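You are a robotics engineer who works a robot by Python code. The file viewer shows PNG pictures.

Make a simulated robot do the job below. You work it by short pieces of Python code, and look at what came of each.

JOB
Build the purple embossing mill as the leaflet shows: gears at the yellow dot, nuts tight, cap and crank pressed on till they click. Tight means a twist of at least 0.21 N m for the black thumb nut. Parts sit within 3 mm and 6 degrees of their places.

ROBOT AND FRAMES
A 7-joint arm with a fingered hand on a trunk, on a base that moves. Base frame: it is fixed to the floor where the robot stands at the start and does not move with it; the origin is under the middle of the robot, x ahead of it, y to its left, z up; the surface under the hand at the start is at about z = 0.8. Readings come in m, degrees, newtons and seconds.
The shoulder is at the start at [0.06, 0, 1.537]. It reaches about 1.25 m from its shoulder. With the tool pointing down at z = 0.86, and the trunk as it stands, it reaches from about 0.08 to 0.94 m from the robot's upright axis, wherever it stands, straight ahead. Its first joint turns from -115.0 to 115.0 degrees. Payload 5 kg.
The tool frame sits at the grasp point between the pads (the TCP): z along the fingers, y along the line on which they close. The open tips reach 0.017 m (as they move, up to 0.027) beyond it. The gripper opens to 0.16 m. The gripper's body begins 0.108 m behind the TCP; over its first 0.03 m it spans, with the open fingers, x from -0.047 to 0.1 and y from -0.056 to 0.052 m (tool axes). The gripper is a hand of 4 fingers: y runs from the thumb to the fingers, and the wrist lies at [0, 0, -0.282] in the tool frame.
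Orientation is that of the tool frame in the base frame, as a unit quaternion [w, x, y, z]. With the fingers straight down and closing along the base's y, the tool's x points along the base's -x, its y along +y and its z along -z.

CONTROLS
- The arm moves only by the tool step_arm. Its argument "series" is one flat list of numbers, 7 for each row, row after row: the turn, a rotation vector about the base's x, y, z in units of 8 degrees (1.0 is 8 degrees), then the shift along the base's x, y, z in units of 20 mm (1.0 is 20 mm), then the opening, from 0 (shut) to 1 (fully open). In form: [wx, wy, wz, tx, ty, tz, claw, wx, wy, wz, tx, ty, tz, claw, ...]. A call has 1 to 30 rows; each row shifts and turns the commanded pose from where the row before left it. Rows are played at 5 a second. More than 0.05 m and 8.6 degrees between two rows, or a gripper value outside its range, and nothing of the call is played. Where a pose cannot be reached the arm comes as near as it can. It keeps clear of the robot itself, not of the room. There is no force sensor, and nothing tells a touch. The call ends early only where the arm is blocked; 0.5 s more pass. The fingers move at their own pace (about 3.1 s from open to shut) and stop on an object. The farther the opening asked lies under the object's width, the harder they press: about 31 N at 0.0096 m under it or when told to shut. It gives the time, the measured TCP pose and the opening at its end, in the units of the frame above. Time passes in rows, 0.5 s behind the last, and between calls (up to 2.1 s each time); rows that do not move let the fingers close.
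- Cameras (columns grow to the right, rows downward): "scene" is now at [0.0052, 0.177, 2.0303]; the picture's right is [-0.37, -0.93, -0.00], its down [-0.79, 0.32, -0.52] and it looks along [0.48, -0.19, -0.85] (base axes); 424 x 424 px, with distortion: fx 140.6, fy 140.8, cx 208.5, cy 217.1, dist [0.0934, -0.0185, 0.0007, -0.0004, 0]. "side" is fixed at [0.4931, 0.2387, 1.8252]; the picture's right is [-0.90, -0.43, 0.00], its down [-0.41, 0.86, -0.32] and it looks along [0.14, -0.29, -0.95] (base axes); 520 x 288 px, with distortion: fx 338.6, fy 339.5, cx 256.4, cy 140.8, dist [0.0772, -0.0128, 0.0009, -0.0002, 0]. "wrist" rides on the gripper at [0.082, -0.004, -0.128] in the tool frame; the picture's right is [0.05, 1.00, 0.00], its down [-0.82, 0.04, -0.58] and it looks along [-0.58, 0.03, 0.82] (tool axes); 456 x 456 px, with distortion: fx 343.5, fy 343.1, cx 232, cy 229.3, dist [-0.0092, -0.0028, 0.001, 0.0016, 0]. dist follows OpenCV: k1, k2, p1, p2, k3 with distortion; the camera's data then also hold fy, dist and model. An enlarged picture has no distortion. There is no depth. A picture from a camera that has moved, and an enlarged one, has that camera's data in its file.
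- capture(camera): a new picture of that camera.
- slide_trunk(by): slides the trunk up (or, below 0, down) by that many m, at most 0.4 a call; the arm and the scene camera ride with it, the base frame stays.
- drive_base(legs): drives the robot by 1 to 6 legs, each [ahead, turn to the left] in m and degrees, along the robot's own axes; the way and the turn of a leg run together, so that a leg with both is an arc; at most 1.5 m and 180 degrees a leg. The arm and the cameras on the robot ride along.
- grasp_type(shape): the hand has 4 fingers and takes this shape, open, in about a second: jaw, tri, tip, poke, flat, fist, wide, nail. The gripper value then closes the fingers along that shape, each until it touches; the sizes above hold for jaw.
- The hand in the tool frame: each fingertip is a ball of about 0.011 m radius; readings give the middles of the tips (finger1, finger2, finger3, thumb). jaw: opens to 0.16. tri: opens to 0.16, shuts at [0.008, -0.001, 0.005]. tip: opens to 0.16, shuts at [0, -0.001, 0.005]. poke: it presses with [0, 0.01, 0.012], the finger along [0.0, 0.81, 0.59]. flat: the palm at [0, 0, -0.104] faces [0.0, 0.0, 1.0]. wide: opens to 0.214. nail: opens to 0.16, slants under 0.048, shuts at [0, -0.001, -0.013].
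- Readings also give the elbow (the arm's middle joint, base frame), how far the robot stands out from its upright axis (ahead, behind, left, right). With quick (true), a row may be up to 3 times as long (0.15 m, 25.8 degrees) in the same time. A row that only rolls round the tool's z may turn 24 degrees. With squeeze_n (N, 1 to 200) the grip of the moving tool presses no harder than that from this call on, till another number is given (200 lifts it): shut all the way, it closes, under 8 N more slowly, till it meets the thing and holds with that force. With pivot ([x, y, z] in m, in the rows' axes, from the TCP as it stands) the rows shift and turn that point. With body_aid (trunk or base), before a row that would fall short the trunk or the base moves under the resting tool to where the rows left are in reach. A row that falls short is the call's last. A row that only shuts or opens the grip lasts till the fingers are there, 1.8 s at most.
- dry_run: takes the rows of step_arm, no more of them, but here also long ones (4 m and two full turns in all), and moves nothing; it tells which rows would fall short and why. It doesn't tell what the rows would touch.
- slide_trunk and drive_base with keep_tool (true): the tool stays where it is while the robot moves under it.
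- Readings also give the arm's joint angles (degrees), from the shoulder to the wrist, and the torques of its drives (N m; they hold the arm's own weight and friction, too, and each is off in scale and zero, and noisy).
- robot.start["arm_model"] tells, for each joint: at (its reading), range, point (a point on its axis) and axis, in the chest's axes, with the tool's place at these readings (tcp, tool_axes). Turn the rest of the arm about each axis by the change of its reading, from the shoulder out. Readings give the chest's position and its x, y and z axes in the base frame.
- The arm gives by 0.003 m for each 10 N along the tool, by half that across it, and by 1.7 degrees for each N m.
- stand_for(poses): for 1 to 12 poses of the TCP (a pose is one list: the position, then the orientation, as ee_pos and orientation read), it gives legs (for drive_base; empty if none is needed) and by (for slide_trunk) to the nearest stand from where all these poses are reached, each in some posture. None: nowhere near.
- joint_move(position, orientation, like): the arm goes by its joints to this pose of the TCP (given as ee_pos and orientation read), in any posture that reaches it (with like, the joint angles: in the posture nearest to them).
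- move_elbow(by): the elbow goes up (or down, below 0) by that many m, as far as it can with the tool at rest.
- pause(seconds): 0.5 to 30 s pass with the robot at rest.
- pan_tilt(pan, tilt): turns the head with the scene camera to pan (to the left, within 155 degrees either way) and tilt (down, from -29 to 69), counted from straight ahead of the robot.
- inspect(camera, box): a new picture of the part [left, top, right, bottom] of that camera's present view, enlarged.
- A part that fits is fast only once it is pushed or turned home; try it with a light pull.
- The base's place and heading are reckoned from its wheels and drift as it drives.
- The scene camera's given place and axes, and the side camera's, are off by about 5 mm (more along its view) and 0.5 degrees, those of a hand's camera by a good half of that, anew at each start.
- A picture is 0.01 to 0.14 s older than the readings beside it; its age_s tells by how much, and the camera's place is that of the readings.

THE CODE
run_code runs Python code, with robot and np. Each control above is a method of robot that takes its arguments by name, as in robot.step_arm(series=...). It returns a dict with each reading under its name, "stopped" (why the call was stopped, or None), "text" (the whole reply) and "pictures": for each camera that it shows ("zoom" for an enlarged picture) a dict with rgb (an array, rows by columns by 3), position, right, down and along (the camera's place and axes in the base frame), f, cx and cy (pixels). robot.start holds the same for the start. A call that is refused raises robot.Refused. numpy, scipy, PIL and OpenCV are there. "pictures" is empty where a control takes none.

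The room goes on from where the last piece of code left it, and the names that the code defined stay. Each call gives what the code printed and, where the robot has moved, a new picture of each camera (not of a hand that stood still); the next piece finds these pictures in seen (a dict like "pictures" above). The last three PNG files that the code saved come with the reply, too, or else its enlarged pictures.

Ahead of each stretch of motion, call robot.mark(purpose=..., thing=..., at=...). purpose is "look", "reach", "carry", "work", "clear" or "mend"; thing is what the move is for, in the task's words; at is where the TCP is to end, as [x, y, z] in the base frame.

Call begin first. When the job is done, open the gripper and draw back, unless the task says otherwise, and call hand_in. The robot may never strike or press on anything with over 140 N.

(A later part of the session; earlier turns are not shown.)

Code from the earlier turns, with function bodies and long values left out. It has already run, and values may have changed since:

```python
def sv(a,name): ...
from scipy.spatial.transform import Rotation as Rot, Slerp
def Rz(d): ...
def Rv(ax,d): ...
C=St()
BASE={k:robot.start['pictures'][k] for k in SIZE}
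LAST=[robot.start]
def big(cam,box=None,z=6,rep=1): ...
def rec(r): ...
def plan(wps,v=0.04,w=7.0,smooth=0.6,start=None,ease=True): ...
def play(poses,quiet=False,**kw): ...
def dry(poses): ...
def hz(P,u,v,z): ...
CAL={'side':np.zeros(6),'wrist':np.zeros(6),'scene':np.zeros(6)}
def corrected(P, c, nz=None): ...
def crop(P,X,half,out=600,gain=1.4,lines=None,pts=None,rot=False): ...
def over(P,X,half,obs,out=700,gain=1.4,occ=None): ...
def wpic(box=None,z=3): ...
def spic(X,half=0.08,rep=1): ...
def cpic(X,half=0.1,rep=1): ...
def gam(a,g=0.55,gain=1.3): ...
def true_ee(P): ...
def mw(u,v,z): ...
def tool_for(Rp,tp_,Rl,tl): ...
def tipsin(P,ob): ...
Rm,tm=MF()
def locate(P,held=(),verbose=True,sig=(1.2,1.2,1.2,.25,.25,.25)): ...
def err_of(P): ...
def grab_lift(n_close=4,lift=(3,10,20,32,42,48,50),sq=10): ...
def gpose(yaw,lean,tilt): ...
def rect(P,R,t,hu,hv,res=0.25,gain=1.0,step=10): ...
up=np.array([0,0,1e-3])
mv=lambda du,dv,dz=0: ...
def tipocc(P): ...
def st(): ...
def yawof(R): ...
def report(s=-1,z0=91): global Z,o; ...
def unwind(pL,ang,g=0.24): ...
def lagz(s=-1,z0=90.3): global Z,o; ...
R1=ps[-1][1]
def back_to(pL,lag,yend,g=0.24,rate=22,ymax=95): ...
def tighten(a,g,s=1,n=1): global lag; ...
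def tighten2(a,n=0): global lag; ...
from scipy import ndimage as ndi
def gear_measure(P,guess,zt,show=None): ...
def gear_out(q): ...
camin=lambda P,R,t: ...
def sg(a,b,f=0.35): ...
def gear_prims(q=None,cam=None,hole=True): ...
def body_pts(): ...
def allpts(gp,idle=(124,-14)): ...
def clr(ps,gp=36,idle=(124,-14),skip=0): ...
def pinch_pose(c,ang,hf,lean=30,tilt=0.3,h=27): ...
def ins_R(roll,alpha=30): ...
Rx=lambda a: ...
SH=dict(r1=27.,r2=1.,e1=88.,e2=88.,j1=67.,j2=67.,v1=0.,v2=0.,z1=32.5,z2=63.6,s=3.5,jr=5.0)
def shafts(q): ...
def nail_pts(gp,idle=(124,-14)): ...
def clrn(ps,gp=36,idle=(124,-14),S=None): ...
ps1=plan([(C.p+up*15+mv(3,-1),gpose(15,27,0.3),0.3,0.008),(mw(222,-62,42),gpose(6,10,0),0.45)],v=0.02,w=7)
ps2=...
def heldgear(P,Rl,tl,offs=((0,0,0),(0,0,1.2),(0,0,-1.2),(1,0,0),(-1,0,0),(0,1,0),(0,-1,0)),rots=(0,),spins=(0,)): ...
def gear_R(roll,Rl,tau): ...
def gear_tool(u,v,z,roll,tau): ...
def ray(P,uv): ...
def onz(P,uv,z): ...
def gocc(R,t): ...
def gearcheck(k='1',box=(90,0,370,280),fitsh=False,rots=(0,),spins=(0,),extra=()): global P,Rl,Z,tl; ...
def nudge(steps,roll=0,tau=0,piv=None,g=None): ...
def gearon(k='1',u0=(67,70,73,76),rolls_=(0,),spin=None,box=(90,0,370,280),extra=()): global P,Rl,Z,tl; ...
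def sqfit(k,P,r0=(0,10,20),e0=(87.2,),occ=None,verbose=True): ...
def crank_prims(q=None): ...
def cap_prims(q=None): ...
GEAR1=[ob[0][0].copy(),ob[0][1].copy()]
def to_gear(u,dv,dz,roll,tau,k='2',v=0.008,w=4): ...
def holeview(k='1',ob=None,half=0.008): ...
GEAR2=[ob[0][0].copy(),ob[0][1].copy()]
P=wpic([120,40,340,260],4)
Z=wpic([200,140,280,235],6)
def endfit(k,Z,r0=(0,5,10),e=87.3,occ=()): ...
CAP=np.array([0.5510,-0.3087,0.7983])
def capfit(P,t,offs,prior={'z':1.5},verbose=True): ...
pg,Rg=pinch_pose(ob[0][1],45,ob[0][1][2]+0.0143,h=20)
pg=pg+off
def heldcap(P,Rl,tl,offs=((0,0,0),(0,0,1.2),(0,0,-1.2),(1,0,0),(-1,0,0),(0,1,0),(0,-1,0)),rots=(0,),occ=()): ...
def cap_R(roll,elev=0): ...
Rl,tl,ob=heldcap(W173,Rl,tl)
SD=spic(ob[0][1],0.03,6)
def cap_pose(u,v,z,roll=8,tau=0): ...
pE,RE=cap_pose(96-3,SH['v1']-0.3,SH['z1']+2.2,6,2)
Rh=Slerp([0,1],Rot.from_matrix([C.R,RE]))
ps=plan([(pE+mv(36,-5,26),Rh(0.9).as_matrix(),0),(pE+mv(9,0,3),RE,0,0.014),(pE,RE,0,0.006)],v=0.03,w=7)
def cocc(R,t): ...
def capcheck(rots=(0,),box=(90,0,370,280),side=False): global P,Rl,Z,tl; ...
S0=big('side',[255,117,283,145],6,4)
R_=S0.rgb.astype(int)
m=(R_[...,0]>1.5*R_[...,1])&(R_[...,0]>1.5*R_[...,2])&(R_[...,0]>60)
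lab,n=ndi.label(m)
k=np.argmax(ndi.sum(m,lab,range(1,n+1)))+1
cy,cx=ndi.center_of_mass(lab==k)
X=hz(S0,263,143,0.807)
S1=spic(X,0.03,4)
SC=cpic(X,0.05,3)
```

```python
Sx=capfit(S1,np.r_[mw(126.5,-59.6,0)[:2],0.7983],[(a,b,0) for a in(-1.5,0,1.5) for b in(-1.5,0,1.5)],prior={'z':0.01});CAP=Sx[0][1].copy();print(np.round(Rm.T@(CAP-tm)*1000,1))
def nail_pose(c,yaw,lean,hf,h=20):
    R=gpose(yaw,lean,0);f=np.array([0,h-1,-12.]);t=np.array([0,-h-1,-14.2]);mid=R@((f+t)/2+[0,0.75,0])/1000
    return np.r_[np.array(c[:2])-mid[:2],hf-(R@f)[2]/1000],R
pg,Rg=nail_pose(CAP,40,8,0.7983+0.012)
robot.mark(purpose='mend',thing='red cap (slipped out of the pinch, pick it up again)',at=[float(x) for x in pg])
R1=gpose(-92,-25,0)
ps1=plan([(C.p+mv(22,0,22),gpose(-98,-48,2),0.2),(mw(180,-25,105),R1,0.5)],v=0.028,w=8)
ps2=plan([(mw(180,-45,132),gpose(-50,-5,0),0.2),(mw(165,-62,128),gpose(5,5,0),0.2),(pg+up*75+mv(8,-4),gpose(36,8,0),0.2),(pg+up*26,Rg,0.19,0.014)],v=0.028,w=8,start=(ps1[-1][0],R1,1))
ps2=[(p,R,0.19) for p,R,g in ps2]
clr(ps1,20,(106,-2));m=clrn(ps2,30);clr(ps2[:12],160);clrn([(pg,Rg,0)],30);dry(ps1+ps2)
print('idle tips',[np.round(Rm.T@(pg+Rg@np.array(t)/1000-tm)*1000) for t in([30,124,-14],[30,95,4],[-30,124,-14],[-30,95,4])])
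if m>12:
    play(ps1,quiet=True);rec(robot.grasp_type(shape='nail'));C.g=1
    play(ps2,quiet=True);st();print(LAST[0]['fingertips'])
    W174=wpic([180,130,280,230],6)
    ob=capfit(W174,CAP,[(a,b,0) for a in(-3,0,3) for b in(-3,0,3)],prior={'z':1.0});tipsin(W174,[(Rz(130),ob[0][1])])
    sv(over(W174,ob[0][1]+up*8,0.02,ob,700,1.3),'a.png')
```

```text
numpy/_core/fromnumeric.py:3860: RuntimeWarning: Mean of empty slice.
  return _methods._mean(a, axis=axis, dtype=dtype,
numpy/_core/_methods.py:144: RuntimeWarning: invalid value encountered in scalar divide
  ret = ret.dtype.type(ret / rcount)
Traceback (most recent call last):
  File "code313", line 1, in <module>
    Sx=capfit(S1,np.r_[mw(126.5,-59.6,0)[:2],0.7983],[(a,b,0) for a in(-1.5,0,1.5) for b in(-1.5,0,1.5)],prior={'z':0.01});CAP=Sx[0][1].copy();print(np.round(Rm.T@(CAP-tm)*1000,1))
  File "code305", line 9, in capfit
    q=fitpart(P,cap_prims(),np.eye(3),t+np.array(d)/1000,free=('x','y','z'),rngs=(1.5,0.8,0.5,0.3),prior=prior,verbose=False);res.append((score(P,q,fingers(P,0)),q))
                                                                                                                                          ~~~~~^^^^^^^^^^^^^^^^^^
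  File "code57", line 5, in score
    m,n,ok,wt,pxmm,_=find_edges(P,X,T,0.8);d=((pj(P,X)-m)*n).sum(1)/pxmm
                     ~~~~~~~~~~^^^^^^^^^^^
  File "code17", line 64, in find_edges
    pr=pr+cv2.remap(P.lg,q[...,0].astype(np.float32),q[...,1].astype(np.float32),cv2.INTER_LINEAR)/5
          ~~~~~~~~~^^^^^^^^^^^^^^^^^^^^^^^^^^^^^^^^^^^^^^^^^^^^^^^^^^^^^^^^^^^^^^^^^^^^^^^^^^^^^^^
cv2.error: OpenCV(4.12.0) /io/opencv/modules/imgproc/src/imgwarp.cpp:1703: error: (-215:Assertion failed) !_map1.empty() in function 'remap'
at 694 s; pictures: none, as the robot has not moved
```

```python
import inspect as _i
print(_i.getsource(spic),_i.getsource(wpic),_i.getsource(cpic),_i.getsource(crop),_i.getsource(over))
CAP=np.r_[mw(126.5,-59.6,0)[:2],0.7983]
r=robot.capture(camera='side');from PIL import Image
Image.fromarray(r['pictures']['side']['rgb']).resize((1040,576),Image.LANCZOS).save('a.png')
r=robot.capture(camera='wrist');Image.fromarray(r['pictures']['wrist']['rgb']).resize((912,912),Image.LANCZOS).save('b.png')
st()
```

```text
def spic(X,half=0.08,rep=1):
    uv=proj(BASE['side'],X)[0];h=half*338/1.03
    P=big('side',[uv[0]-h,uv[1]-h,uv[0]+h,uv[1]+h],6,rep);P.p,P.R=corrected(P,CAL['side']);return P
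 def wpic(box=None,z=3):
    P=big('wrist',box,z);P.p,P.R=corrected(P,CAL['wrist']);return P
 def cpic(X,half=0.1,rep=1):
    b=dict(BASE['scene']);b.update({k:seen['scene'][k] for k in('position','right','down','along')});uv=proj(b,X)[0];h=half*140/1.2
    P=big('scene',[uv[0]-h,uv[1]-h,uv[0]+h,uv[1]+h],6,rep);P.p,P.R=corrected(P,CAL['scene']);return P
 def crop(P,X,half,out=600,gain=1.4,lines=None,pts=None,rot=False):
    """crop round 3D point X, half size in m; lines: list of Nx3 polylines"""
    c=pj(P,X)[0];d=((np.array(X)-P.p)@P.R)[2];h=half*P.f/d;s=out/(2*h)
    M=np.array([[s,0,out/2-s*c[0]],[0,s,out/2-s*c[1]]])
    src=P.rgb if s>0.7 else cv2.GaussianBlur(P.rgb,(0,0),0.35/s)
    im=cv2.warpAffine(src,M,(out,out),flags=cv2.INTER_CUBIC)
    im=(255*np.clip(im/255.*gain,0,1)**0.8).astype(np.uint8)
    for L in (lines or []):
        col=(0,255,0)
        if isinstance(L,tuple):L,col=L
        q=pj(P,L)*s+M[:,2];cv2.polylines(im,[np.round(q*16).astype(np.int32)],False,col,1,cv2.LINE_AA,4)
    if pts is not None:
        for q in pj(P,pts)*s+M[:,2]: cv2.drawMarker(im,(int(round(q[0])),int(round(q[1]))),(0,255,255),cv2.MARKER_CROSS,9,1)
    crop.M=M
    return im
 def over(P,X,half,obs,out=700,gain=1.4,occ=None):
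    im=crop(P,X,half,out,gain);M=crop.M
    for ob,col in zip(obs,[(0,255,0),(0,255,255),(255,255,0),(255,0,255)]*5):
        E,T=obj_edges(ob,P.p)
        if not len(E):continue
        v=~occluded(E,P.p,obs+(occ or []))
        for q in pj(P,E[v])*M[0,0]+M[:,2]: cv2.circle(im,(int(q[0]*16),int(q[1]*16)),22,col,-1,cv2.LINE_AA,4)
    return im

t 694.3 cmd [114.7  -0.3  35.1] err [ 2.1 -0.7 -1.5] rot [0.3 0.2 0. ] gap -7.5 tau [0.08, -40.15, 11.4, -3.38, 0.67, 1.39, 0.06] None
at 694 s; pictures: a.png, b.png
```

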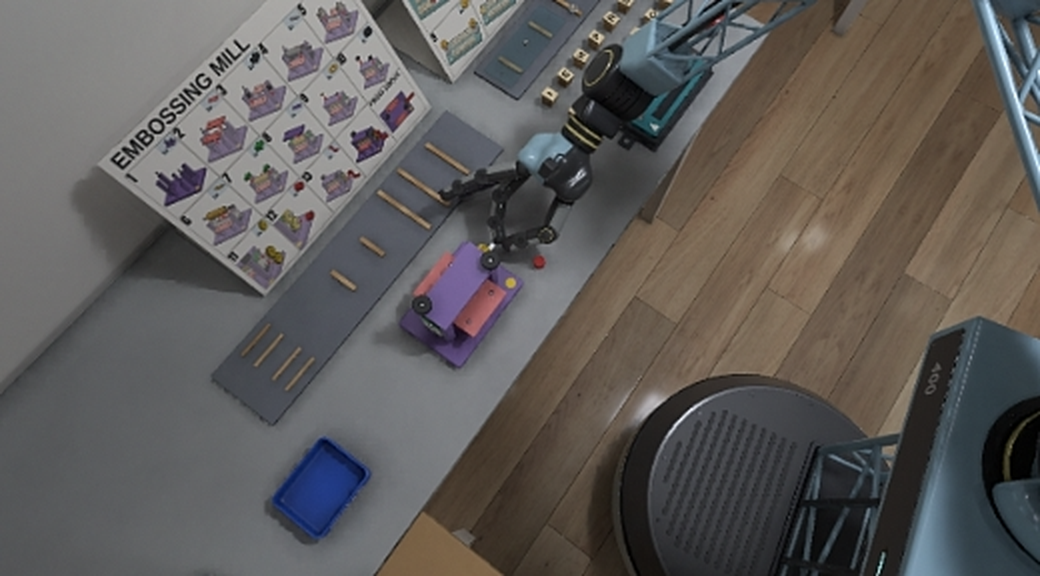

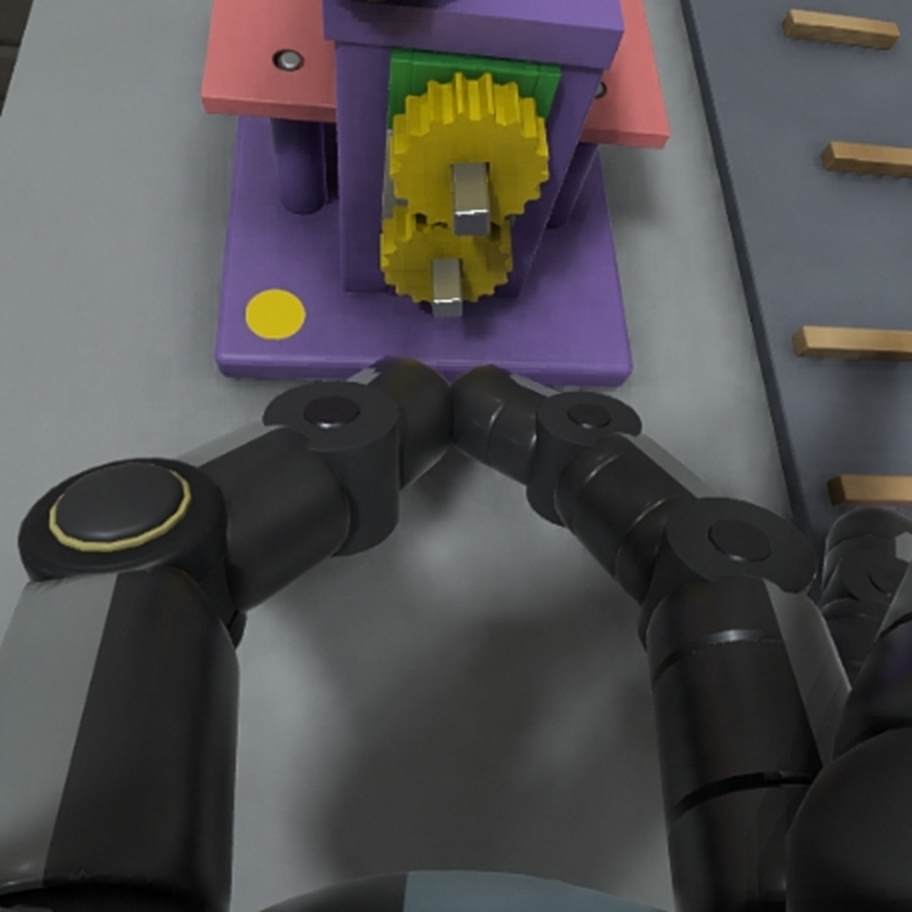

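```python
CAP=np.r_[mw(126.5,-59.6,0)[:2],0.7983]
def nail_pose(c,yaw,lean,hf,h=20):
    R=gpose(yaw,lean,0);f=np.array([0,h-1,-12.]);t=np.array([0,-h-1,-14.2]);mid=R@((f+t)/2+[0,0.75,0])/1000
    return np.r_[np.array(c[:2])-mid[:2],hf-(R@f)[2]/1000],R
pg,Rg=nail_pose(CAP,40,8,0.7983+0.012)
R1=gpose(-92,-25,0)
ps1=plan([(C.p+mv(22,0,22),gpose(-98,-48,2),0.2),(mw(180,-25,105),R1,0.5)],v=0.028,w=8)
ps2=plan([(mw(180,-45,132),gpose(-50,-5,0),0.2),(mw(165,-62,128),gpose(5,5,0),0.2),(pg+up*75+mv(8,-4),gpose(36,8,0),0.2),(pg+up*26,Rg,0.19,0.014)],v=0.028,w=8,start=(ps1[-1][0],R1,1))
ps2=[(p,R,0.19) for p,R,g in ps2]
clr(ps1,20,(106,-2));m=clrn(ps2,30);clr(ps2[:12],160);clrn([(pg,Rg,0)],30);dry(ps1+ps2)
print('idle tips',[np.round(Rm.T@(pg+Rg@np.array(t)/1000-tm)*1000) for t in([30,124,-14],[30,95,4],[-30,124,-14],[-30,95,4])])
print(m,len(ps1),len(ps2))
```

```text
mill [23, 34, 45, 58, 72, 80, 81]
table [32, 43, 58, 73, 88, 96, 97]
mill [92, 80, 67, 57, 50, 40, 34, 33, 32, 32, 31, 31, 33, 39, 47, 56, 57, 58, 56, 45, 34, 29, 29]
table [111, 119, 126, 133, 138, 143, 145, 147, 147, 148, 147, 145, 142, 135, 120, 103, 86, 70, 56, 43, 31, 24, 23]
mill [87, 79, 69, 59, 52, 42, 34, 25, 20, 17, 17, 24]
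table [113, 120, 128, 134, 140, 144, 147, 148, 149, 149, 148, 146]
mill [21]
table [-3]
30 rows: every row is in reach
idle tips [array([  69., -174.,   -4.]), array([  86., -150.,  -22.]), array([  24., -135.,    4.]), array([  40., -112.,  -14.])]
28.54880274481811 7 23
at 694 s; pictures: scene, wrist, side
```

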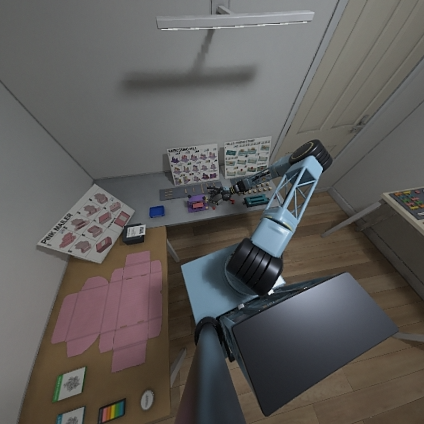

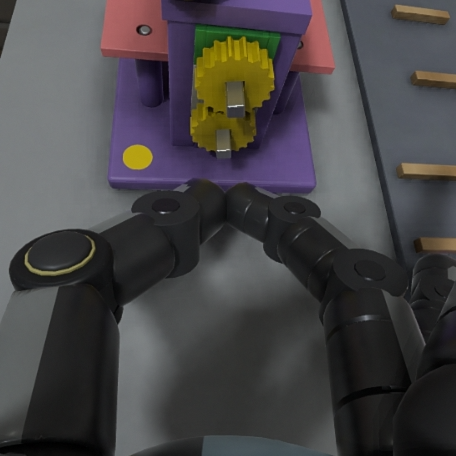

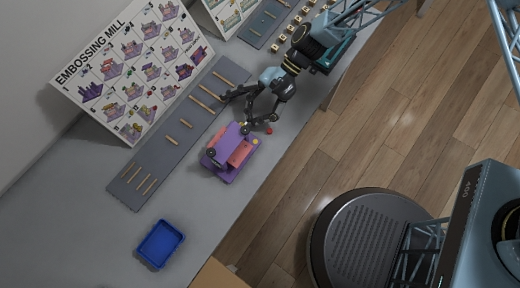

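```python
robot.mark(purpose='mend',thing='red cap (slipped out of the pinch, pick it up again)',at=[float(x) for x in pg])
play(ps1,quiet=True);rec(robot.grasp_type(shape='nail'));C.g=1
play(ps2,quiet=True);st();print(LAST[0]['fingertips'])
W174=wpic([180,130,280,230],6)
ob=capfit(W174,CAP,[(a,b,0) for a in(-3,0,3) for b in(-3,0,3)],prior={'z':1.0});tipsin(W174,[(Rz(130),ob[0][1])])
sv(over(W174,ob[0][1]+up*8,0.02,ob,700,1.3),'a.png')
```

```text
t 702.2 cmd [124.9 -58.6  12.3] err [ 1.6  0.9 -1.9] rot [ 0.1  0.2 -0.5] gap 30.5 tau [1.16, -37.85, 5.08, -5.02, 0.2, -0.39, 0.13] None
[[0.0294, 0.1218, -0.012], [0.0004, 0.0259, -0.0122], [-0.0294, 0.1223, -0.014], [0.0002, -0.0286, -0.0138]]
[58, 58, 57, 32, 22, 16] [ 0.6209 -0.1131  0.7981]
tips in part frame [array([22.8,  2.6, 36.6]), array([-31.7,   3.1,  37.9])]
at 702 s; pictures: scene, wrist, side, a.png
```

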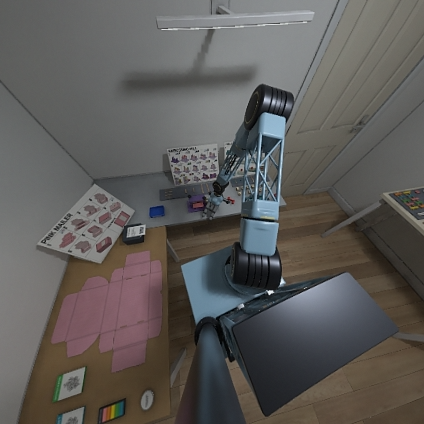

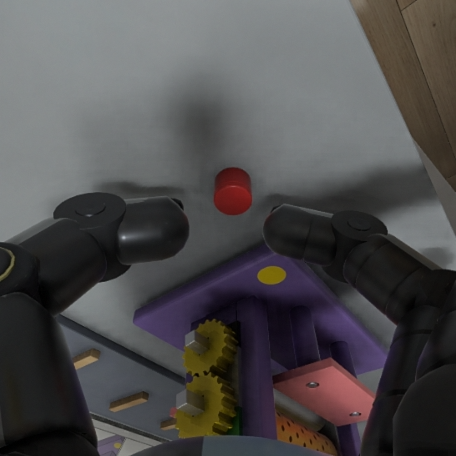

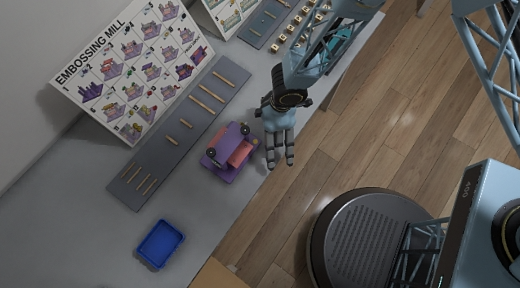

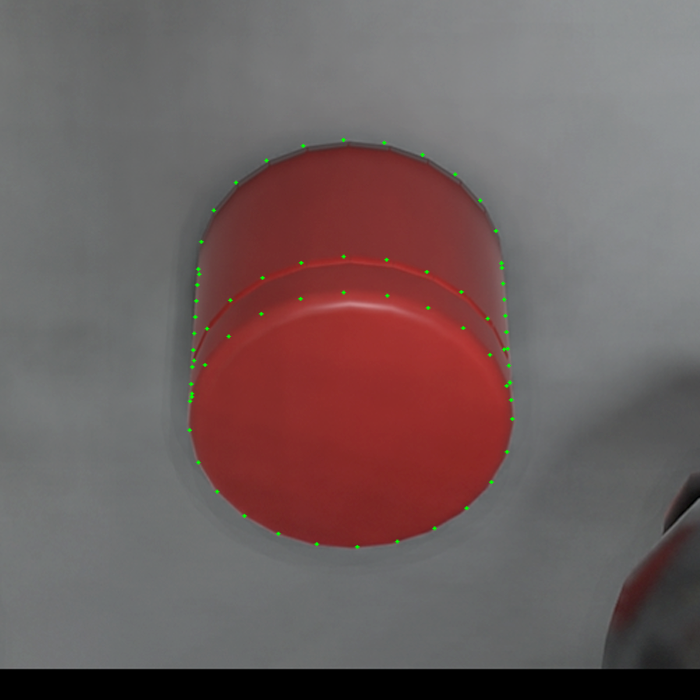

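```python
CAPo=ob;CAP=ob[0][1].copy()
d=Rz(130)@np.array([3.7,-2.85,0])/1000
p0=C.p.copy()
play([(p0+d*0.6-up*5,C.R,0.18),(p0+d-up*12,C.R,0.17),(p0+d-up*18,C.R,0.165),(p0+d-up*22,C.R,0.16),(p0+d-up*23.2,C.R,0.16)],quiet=True);st();print(LAST[0]['fingertips'])
W175=wpic([170,150,300,280],6)
ob=capfit(W175,CAP,[(a,b,0) for a in(-1,0,1) for b in(-1,0,1)],prior={'z':1.0});tipsin(W175,[(Rz(130),ob[0][1])])
sv(over(W175,ob[0][1]+up*8,0.025,ob,800,1.3),'a.png')
```

```text
t 703.7 cmd [120.4 -59.6 -10.9] err [ 2.3  0.9 -0.6] rot [ 0.1  0.2 -0.5] gap 24.2 tau [0.5, -37.51, 3.85, -4.15, 0.16, -0.25, 0.29] None
[[0.0304, 0.1235, -0.0145], [-0.0007, 0.023, -0.0119], [-0.0301, 0.123, -0.0133], [-0.0003, -0.0252, -0.0141]]
[56, 56, 56, 56, 56, 56] [ 0.621  -0.1137  0.7989]
tips in part frame [array([24.5, -1.1, 13.1]), array([-23.7,   0. ,  15.1])]
at 704 s; pictures: scene, wrist, side, a.png
```

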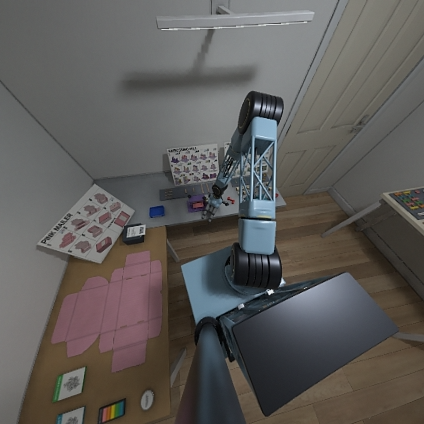

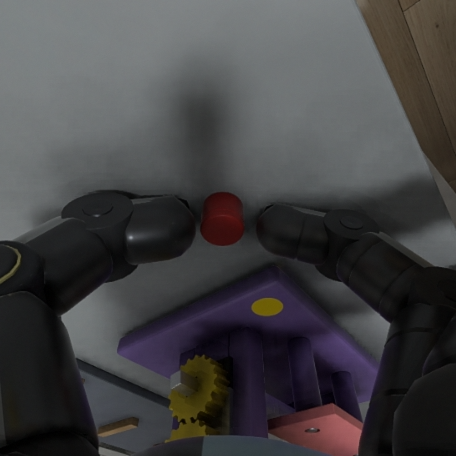

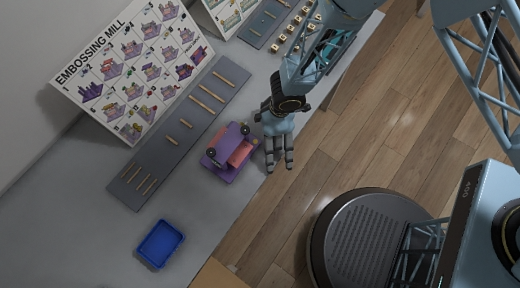

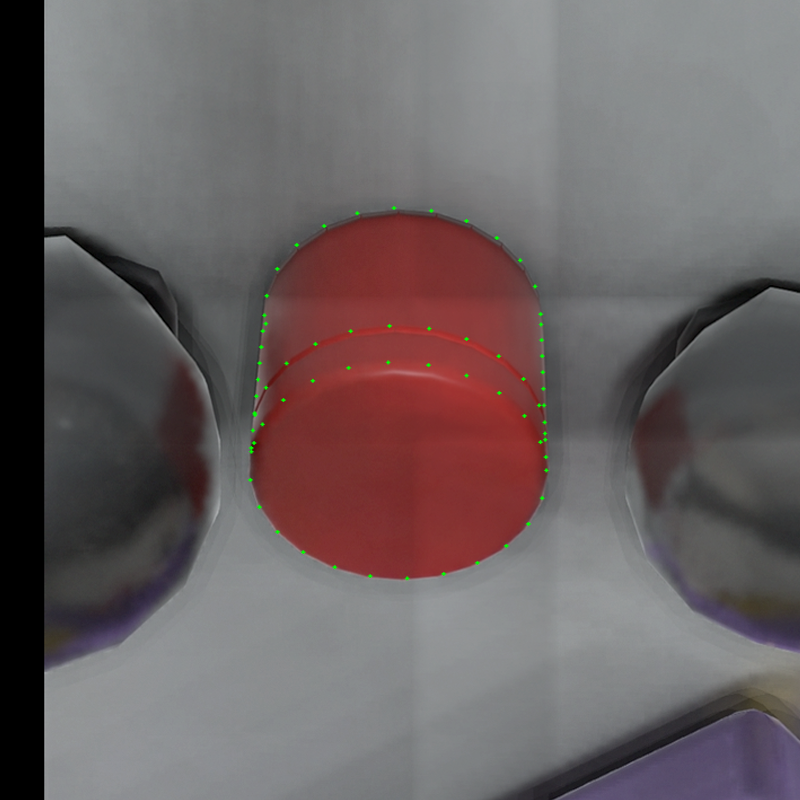

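```python
d=Rz(130)@np.array([-0.7,0.5,0])/1000
p0=C.p.copy()
play([(p0+d-up*1.3,C.R,0.16),(p0+d-up*2.4,C.R,0.16)],quiet=True);st();print(LAST[0]['fingertips'])
W176=wpic([170,150,300,280],6)
ob=capfit(W176,CAP,[(a,b,0) for a in(-1,0,1) for b in(-1,0,1)],prior={'z':1.0});tipsin(W176,[(Rz(130),ob[0][1])])
sv(over(W176,ob[0][1]+up*8,0.025,ob,800,1.3),'a.png')
```

```text
t 704.4 cmd [121.2 -59.4 -13.3] err [ 1.6 -0.   0.3] rot [ 0.1  0.2 -0.5] gap 24.2 tau [0.69, -35.41, 2.23, -4.16, 0.01, 0.16, 0.3] None
[[0.0295, 0.1248, -0.0151], [-0.0007, 0.023, -0.0119], [-0.0304, 0.1239, -0.0148], [-0.0003, -0.0252, -0.0141]]
[56, 56, 56, 56, 56, 56] [ 0.6218 -0.1134  0.7979]
tips in part frame [array([23.6, -0.9, 12.4]), array([-24.6,   0.3,  14.4])]
at 704 s; pictures: scene, wrist, side, a.png
```

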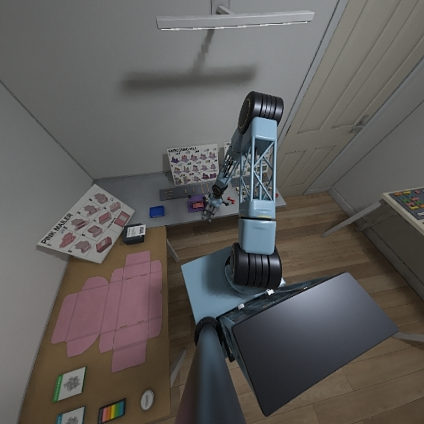

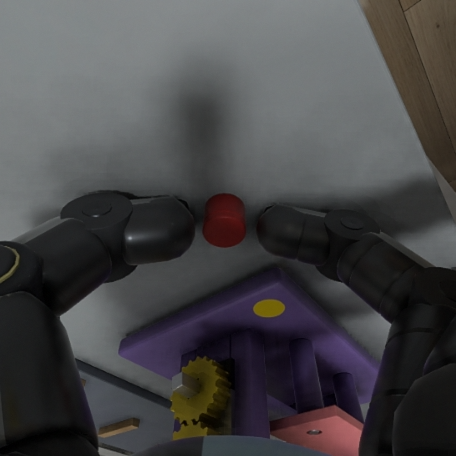

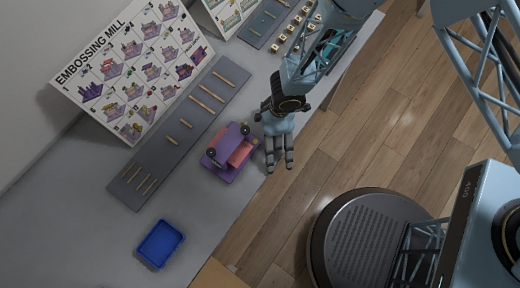

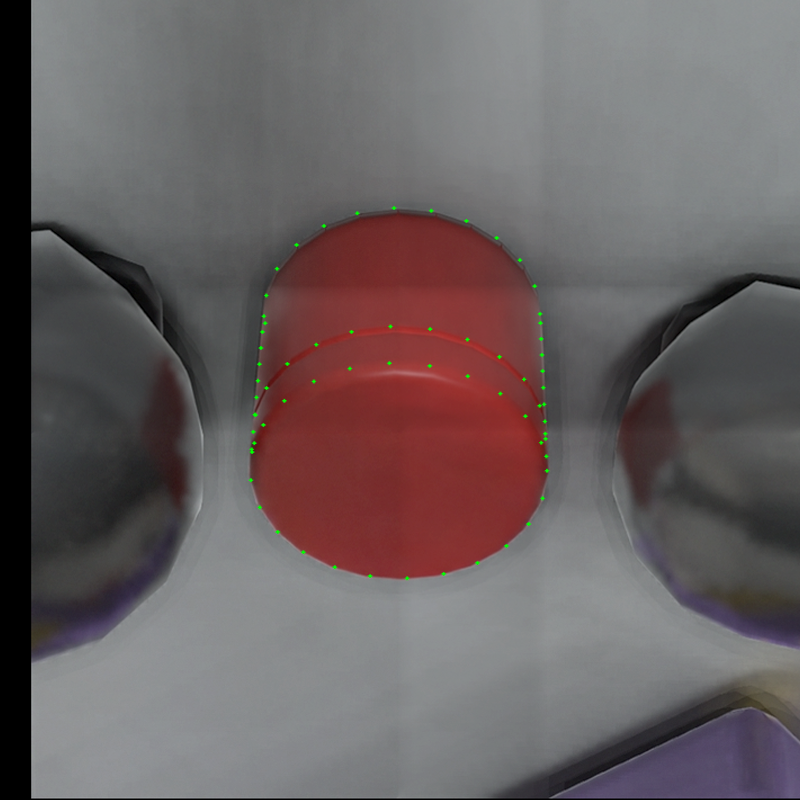

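```python
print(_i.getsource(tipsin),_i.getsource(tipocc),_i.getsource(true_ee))
P=W176;eR,ee=true_ee(P);ft=np.array(LAST[0]['fingertips'])
L=[]
for k,r in((1,0.011),(3,0.013)):
    c=ee+eR@ft[k];a=np.linspace(0,2*np.pi,80);n=(c-P.p)/np.linalg.norm(c-P.p);e1=np.cross(n,[0,0,1]);e1/=np.linalg.norm(e1);e2=np.cross(n,e1)
    L.append(c+r*(np.outer(np.cos(a),e1)+np.outer(np.sin(a),e2)))
P2=wpic([130,150,330,290],5)
sv(crop(P2,ob[0][1]+up*12,0.04,1000,1.6,lines=L,pts=[ee+eR@ft[1],ee+eR@ft[3],ob[0][1]+up*14.8]),'a.png')
```

```text
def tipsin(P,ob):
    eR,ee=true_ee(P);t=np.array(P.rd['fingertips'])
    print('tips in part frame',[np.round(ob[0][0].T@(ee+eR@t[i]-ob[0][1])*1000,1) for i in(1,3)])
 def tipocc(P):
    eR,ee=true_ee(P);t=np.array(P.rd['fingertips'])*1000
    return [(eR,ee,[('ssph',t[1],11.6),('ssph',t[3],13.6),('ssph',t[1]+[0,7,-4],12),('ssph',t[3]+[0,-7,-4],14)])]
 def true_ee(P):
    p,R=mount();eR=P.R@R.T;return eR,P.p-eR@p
at 704 s; pictures: a.png
```

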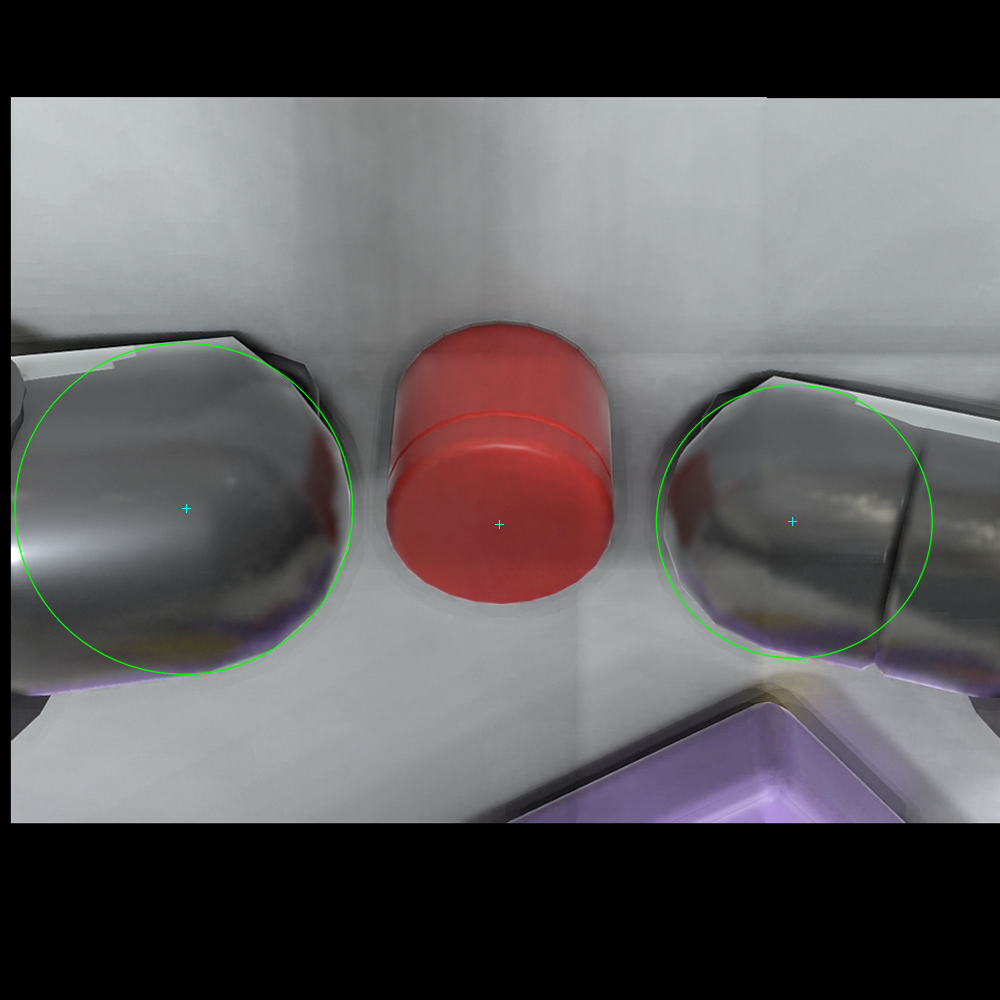

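```python
CAP=ob[0][1].copy();eR0,ee0=true_ee(W176)
Rl=eR0.T@Rz(130);tl=eR0.T@(CAP-ee0)*1000;print(np.round(Rl,3),tl)
grab_lift(n_close=3,lift=(2,7,15,24,32,36),sq=8);print(LAST[0]['fingertips'])
Z=wpic([170,150,300,280],6)
Rl,tl,ob=heldcap(Z,Rl,tl);tipsin(Z,ob)
sv(over(Z,ob[0][1]+up*8,0.025,ob,800,1.3,occ=tipocc(Z)),'a.png')
```

```text
[[ 0.01   0.99  -0.138]
 [ 1.    -0.01   0.004]
 [ 0.003 -0.138 -0.99 ]] [ 1.68324732 -0.65105595  0.23086459]
t 706.7 stop None pos [0.6212, -0.1114, 0.8332] err mm [-0.2 -1.9 -1.6] rot err [ 0.09  0.23 -0.5 ] grip 0.0138
 tips [[0.0302, 0.1056, -0.0009], [-0.0007, 0.0165, -0.0124], [-0.0301, 0.1061, -0.0026], [-0.0005, -0.0211, -0.0129]] 
 q [29.4, 54.3, 17.4, 117.0, -50.7, 9.4, -98.9] tau [1.59, -36.69, 4.47, -5.82, 0.19, -0.15, 0.31] chest z 1.2868
[[0.0302, 0.1056, -0.0009], [-0.0007, 0.0165, -0.0124], [-0.0301, 0.1061, -0.0026], [-0.0005, -0.0211, -0.0129]]
[32, 32, 32, 30, 30, 28] cap in tool [-0.04 -0.15  1.4 ] axis in tool [-0.145 -0.02  -0.989]
tips in part frame [array([16.9,  1.2, 13.4]), array([-20.6,   1.8,  14.6])]
at 707 s; pictures: scene, wrist, side, a.png
```

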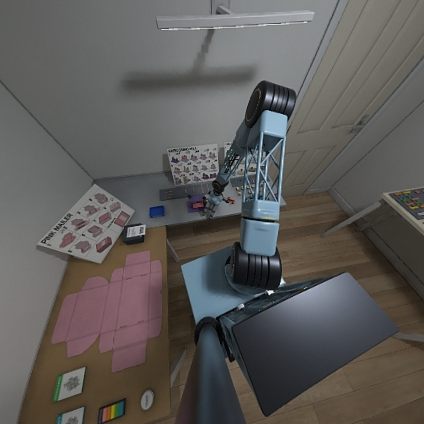

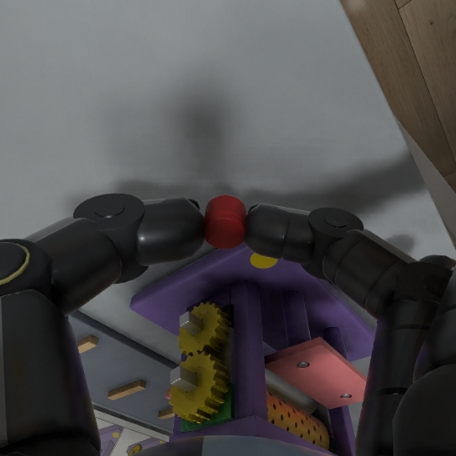

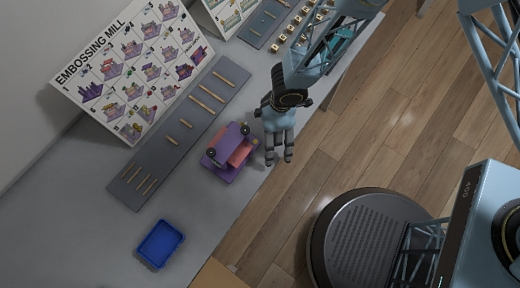

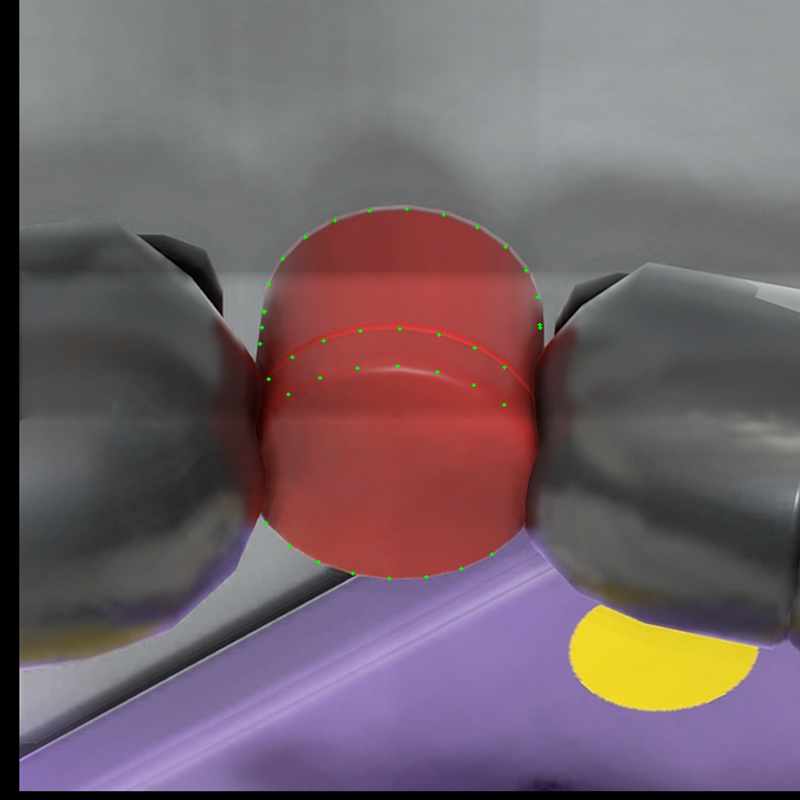

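```python
a=Rl.T@[0,1,0];Rl=Rl@Rz(np.degrees(np.arctan2(a[1],a[0])));print(np.round(Rl,3),tl)
S=nail_pts(14,(95,4))
for roll in(6,9,12):
  for tau in(0,2,4,6):
    p,R=cap_pose(78,0,32,roll,tau);W=p+(R@S[:,:3].T).T/1000;X=(Rm.T@(W-tm).T).T*1000;h=X[:,2]+13.8-S[:,3]
    print(roll,tau,'elev %.1f'%np.degrees(np.arcsin(-R[2,2])),'thumb %.1f finger %.1f idle+ %.1f idle- %.1f body %.1f'%(h[:21].min(),h[21:42].min(),h[42:56].min(),h[56:70].min(),h[70:].min()),np.round(X[56]),np.round(X[70+np.argmin(h[70:])]),S[70+np.argmin(h[70:])])
print(LAST[0]['text'][:1500])
```

```text
[[-0.003  0.989 -0.145]
 [ 1.     0.    -0.02 ]
 [-0.02  -0.145 -0.989]] [-0.03718899 -0.1536572   1.40187809]
6 0 elev 8.4 thumb 29.8 finger 38.2 idle+ 72.4 idle- 13.4 body 14.5 [78. 98. 12.] [211. -32.  21.] [ -27.  -36. -128.   20.]
6 2 elev 10.4 thumb 30.8 finger 38.6 idle+ 72.1 idle- 13.4 body 19.1 [79. 98. 12.] [211. -33.  25.] [ -27.  -36. -128.   20.]
6 4 elev 12.4 thumb 31.8 finger 39.0 idle+ 71.7 idle- 13.5 body 23.7 [80. 98. 12.] [211. -33.  30.] [ -27.  -36. -128.   20.]
6 6 elev 14.4 thumb 32.8 finger 39.5 idle+ 71.3 idle- 13.5 body 28.3 [81. 98. 12.] [211. -34.  35.] [ -27.  -36. -128.   20.]
9 0 elev 8.4 thumb 27.7 finger 39.1 idle+ 77.1 idle- 18.5 body 12.8 [78. 99. 17.] [211. -32.  19.] [ -27.  -36. -128.   20.]
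9 2 elev 10.4 thumb 28.7 finger 39.5 idle+ 76.8 idle- 18.5 body 17.4 [79. 99. 17.] [211. -32.  24.] [ -27.  -36. -128.   20.]
9 4 elev 12.4 thumb 29.7 finger 40.0 idle+ 76.5 idle- 18.6 body 22.0 [80. 99. 17.] [211. -33.  28.] [ -27.  -36. -128.   20.]
9 6 elev 14.3 thumb 30.6 finger 40.4 idle+ 76.1 idle- 18.7 body 26.5 [81. 99. 17.] [211. -34.  33.] [ -27.  -36. -128.   20.]
12 0 elev 8.4 thumb 25.2 finger 40.0 idle+ 81.8 idle- 23.7 body 11.2 [78. 99. 22.] [211. -31.  17.] [ -27.  -36. -128.   20.]
12 2 elev 10.3 thumb 26.5 finger 40.5 idle+ 81.4 idle- 23.7 body 15.7 [79. 99. 22.] [211. -32.  22.] [ -27.  -36. -128.   20.]
12 4 elev 12.3 thumb 27.5 finger 40.9 idle+ 81.1 idle- 23.8 body 20.2 [80. 99. 22.] [211. -33.  26.] [ -27.  -36. -128.   20.]
12 6 elev 14.3 thumb 28.5 finger 41.3 idle+ 80.7 idle- 23.9 body 24.8 [81. 99. 23.] [211. -34.  31.] [ -27.  -36. -128.   20.]
t: 706.7
ee_pos: [0.6212, -0.1114, 0.8332]
orientation: [0.064, -0.337, 0.939, 0.025]
grip_width: 0.0138
shape: nail
fingertips: [[0.0302, 0.1056, -0.0009], [-0.0007, 0.0165, -0.0124], [-0.0301, 0.1061, -0.0026], [-0.0005, -0.0211, -0.0129]]
joint angles: [29.4, 54.3, 17.4, 117.0, -50.7, 9.4, -98.9]
joint torques: [1.59, -36.69, 4.47, -5.82, 0.19, -0.15, 0.31]
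elbow: [0.441, -0.1996, 1.5422]
joints allow a turn about the tool's z of: [360.0, -90.0]
trunk travel left (down, up): [-0.642, 0.348]
robot x, y, heading: [-0.0005, 0.0027, -0.2]
stands out: [0.684, 0.31, 0.35, 0.35]
chest position: [-0.0004, 0.0002, 1.2868]
chest axes: [[1.0, 0.0, -0.0001], [0.0, 1.0, 0.0], [0.0001, 0.0, 1.0]]
head pan, tilt: [-21.7, 58.7]
at 707 s; pictures: none, as the robot has not moved
```

```python
pE,RE=cap_pose(97-3,SH['v1']-0.3,SH['z1']+2.3,8,4);print(np.round(Rm.T@RE,2),np.round(Rm.T@(pE-tm)*1000,1))
ps=plan([(mw(170,-66,48),gpose(33,4,0),0),(mw(212,-52,62),gpose(-20,-8,0),0),(mw(198,-22,68),gpose(-74,-36,2),0),(pE+mv(45,-2,20),Rv(Rm[:,1],-9)@RE,0),(pE+mv(10,0,2),RE,0,0.016),(pE,RE,0,0.006)],v=0.03,w=8.0)
S=nail_pts(14,(95,4));m=clrn(ps,S=S);clrn(ps,14,(106,-2));dry(ps)
print([round(float(np.degrees(np.arcsin(-R[2,2])))) for p,R,g in ps])
print(max(np.degrees(Rot.from_matrix(a[1]@b[1].T).magnitude()) for a,b in zip(ps[:-1],ps[1:])))
# distance to the crank
K=np.array([mw(*q) for q in [(284.7,26.5,-4.8),(272,5,-4.8),(293,-4,-4.8),(313.5,-13.5,-4.8),(296,-43.5,-4.8)]])
print([round(float((np.linalg.norm((p+(R@S[:,:3].T).T/1000)[:,None]-K[None],axis=2)*1000-S[:,3:4]-9).min())) for p,R,g in ps])
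```

```text
[[-0.21 -0.02 -0.98]
 [-0.14  0.99  0.01]
 [ 0.97  0.14 -0.21]] [95.4 -0.6 34.8]
mill [36, 40, 39, 33, 28, 21, 23, 17, 19, 25, 29, 18, 13, 17, 26, 39, 51, 58, 62, 65, 63, 53, 42, 30, 20, 14, 11, 11]
table [24, 37, 45, 49, 52, 54, 55, 55, 55, 57, 58, 59, 59, 58, 57, 55, 53, 51, 49, 47, 44, 40, 34, 27, 22, 20, 19, 19]
mill [42, 44, 40, 30, 24, 17, 14, 11, 7, 14, 20, 10, 11, 18, 31, 45, 58, 66, 70, 72, 63, 53, 42, 30, 20, 14, 11, 11]
table [30, 43, 51, 56, 59, 60, 61, 61, 61, 63, 64, 65, 65, 65, 63, 61, 58, 56, 54, 51, 48, 43, 37, 30, 25, 23, 22, 22]
28 rows: every row is in reach
[83, 85, 87, 88, 89, 87, 86, 84, 83, 80, 76, 73, 69, 65, 62, 58, 54, 49, 42, 36, 29, 23, 19, 15, 13, 12, 12, 12]
7.723237871247486
[104, 94, 88, 86, 84, 83, 81, 79, 79, 79, 79, 79, 80, 82, 84, 86, 87, 89, 92, 87, 70, 55, 42, 31, 23, 21, 20, 20]
at 707 s; pictures: scene, wrist, side
```

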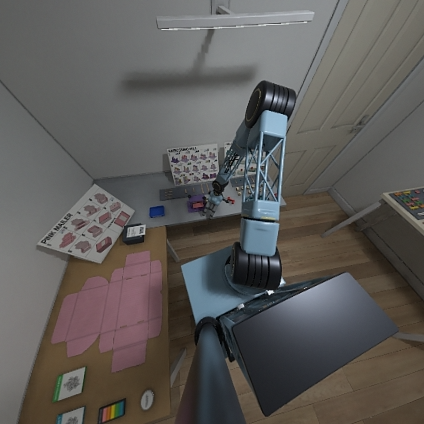

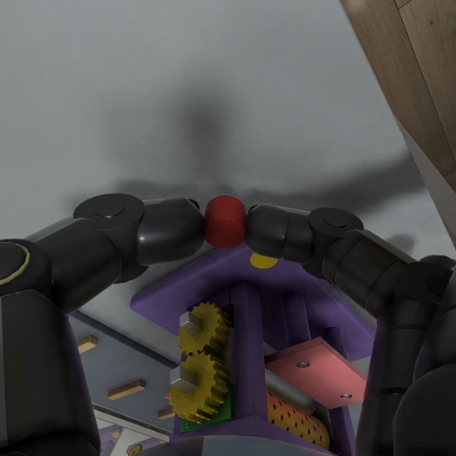

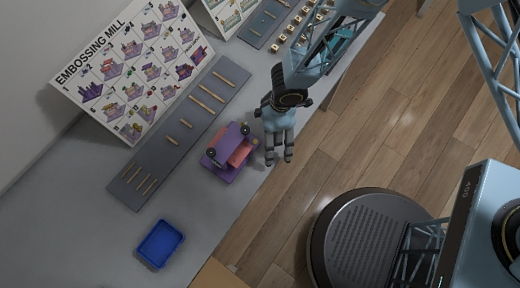

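```python
ps=plan([(mw(178,-66,48),gpose(33,4,0),0),(mw(226,-52,62),gpose(-20,-8,0),0),(mw(208,-22,68),gpose(-74,-36,2),0),(pE+mv(48,-2,20),Rv(Rm[:,1],-9)@RE,0),(pE+mv(10,0,2),RE,0,0.016),(pE,RE,0,0.006)],v=0.03,w=8.0)
m=clrn(ps,14,(106,-2))
robot.mark(purpose='carry',thing='red cap',at=[float(x) for x in cap_pose(76,0,32,8,4)[0]])
play(ps,quiet=True);st();print(LAST[0]['fingertips'],LAST[0]['joint angles'])
ob=capcheck()
```

```text
mill [43, 46, 46, 38, 33, 26, 25, 19, 20, 27, 29, 20, 20, 26, 38, 52, 66, 73, 76, 77, 66, 55, 43, 31, 20, 14, 11, 11]
table [29, 41, 50, 55, 58, 60, 61, 61, 61, 62, 64, 65, 65, 65, 63, 61, 58, 56, 54, 51, 48, 43, 37, 30, 25, 23, 22, 22]
t 712.7 cmd [95.4 -0.6 34.8] err [ 4.5 -0.7 -0.5] rot [0.  0.3 0. ] gap 12.4 tau [-0.43, -40.56, 12.42, -3.48, 1.13, 1.71, 0.2] None
[[0.0301, 0.1076, -0.0021], [-0.0007, 0.0165, -0.0124], [-0.0297, 0.1062, -0.0021], [-0.0001, -0.0199, -0.0142]] [58.0, 88.4, 36.2, 82.2, 27.6, 63.8, -60.9]
locate scores [477, 477, 477] TCP-read [-0.43 -0.4  -1.1 ] rot [-0.17 -0.24 -0.3 ]
[14, 14, 14, 14, 14, 14] cap in tool [ 1.11 -0.06 -0.45] axis in tool [-0.146 -0.036 -0.989]
mouth u 100.48 dv -1.47 dz 2.27 | back dv -1.91 dz 3.31 | axis [ 0.997 -0.03   0.069] arm err [ 4.92 -1.08 -1.55]
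tips in part frame [array([17. , -0. , 11.5]), array([-19.3,   0.8,  14.5])]
at 713 s; pictures: scene, wrist, side, a.png
```

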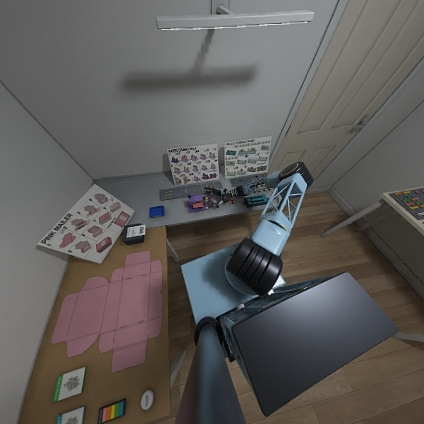

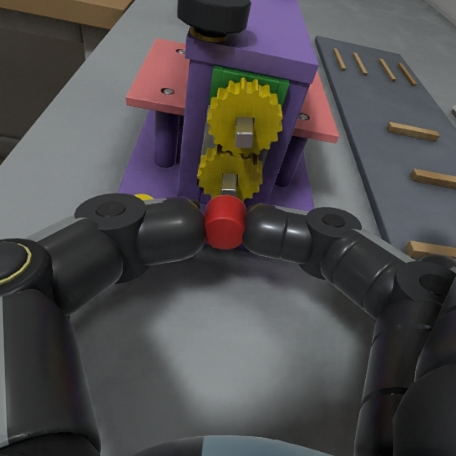

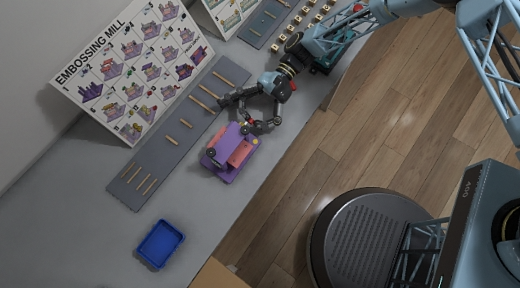

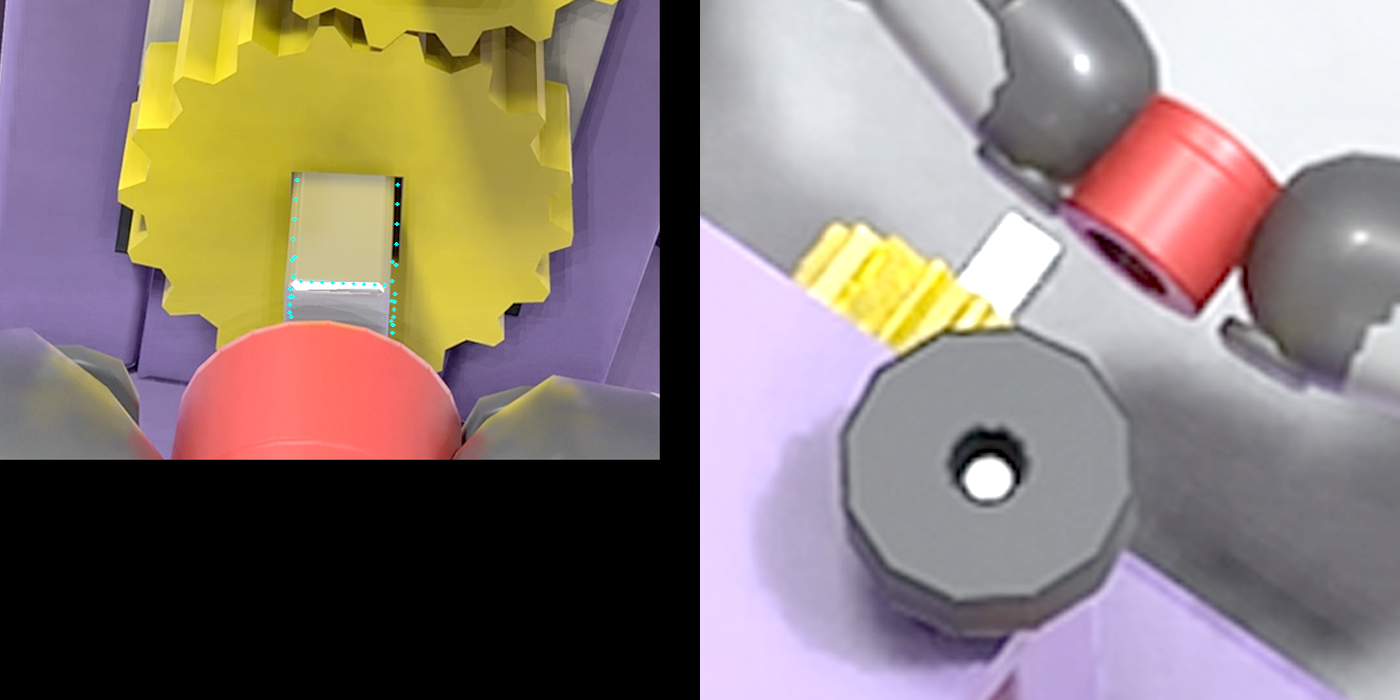

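```python
def capcheck(rots=(0,),box=(90,20,370,300),loc=True):
    global Rl,tl,P,Z,SD
    P=wpic(list(box),4);eR,ee=true_ee(P);G=gocc(*GEAR1)+gocc(*GEAR2)
    locate(P,cocc(eR@Rl,ee+eR@tl/1000)+G,verbose=True)
    Z=wpic([172,155,282,265],6);Z.p,Z.R=P.p.copy(),P.R.copy()
    Rl,tl,ob=heldcap(Z,Rl,tl,rots=rots);R,t=ob[0][:2];m=Rm.T@(t-tm)*1000;b=Rm.T@(t+R[:,2]*0.015-tm)*1000
    print('mouth u %.2f dv %.2f dz %.2f | back dv %.2f dz %.2f | axis'%(m[0],m[1]-SH['v1'],m[2]-SH['z1'],b[1]-SH['v1'],b[2]-SH['z1']),np.round(Rm.T@R[:,2],3),'arm err',err_of(P));tipsin(Z,ob)
    im=gam(over(Z,t+R[:,2]*0.004,0.021,ob+shafts(SH)[:1],700,1.3,occ=G),0.8)
    SD=spic(t,0.035,3);sv(np.hstack([im,gam(over(SD,t,0.028,ob+shafts(SH),700,1.2),0.85)]),'a.png');return ob
Rl0,tl0=Rl.copy(),tl.copy();tl=np.array([0.,-0.15,1.4])
ob=capcheck(rots=(0,-3,3))
```

```text
locate scores [454, 453, 453] TCP-read [-0.47 -0.49 -1.07] rot [-0.14 -0.23 -0.33]
[28, 28, 28, 28, 28, 28] cap in tool [ 0.98 -0.07 -0.19] axis in tool [-0.146 -0.039 -0.989]
mouth u 100.34 dv -1.47 dz 2.12 | back dv -1.98 dz 3.15 | axis [ 0.997 -0.034  0.069] arm err [ 5.01 -1.1  -1.52]
tips in part frame [array([17. ,  0.1, 11.7]), array([-19.3,   1. ,  14.8])]
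at 713 s; pictures: a.png
```

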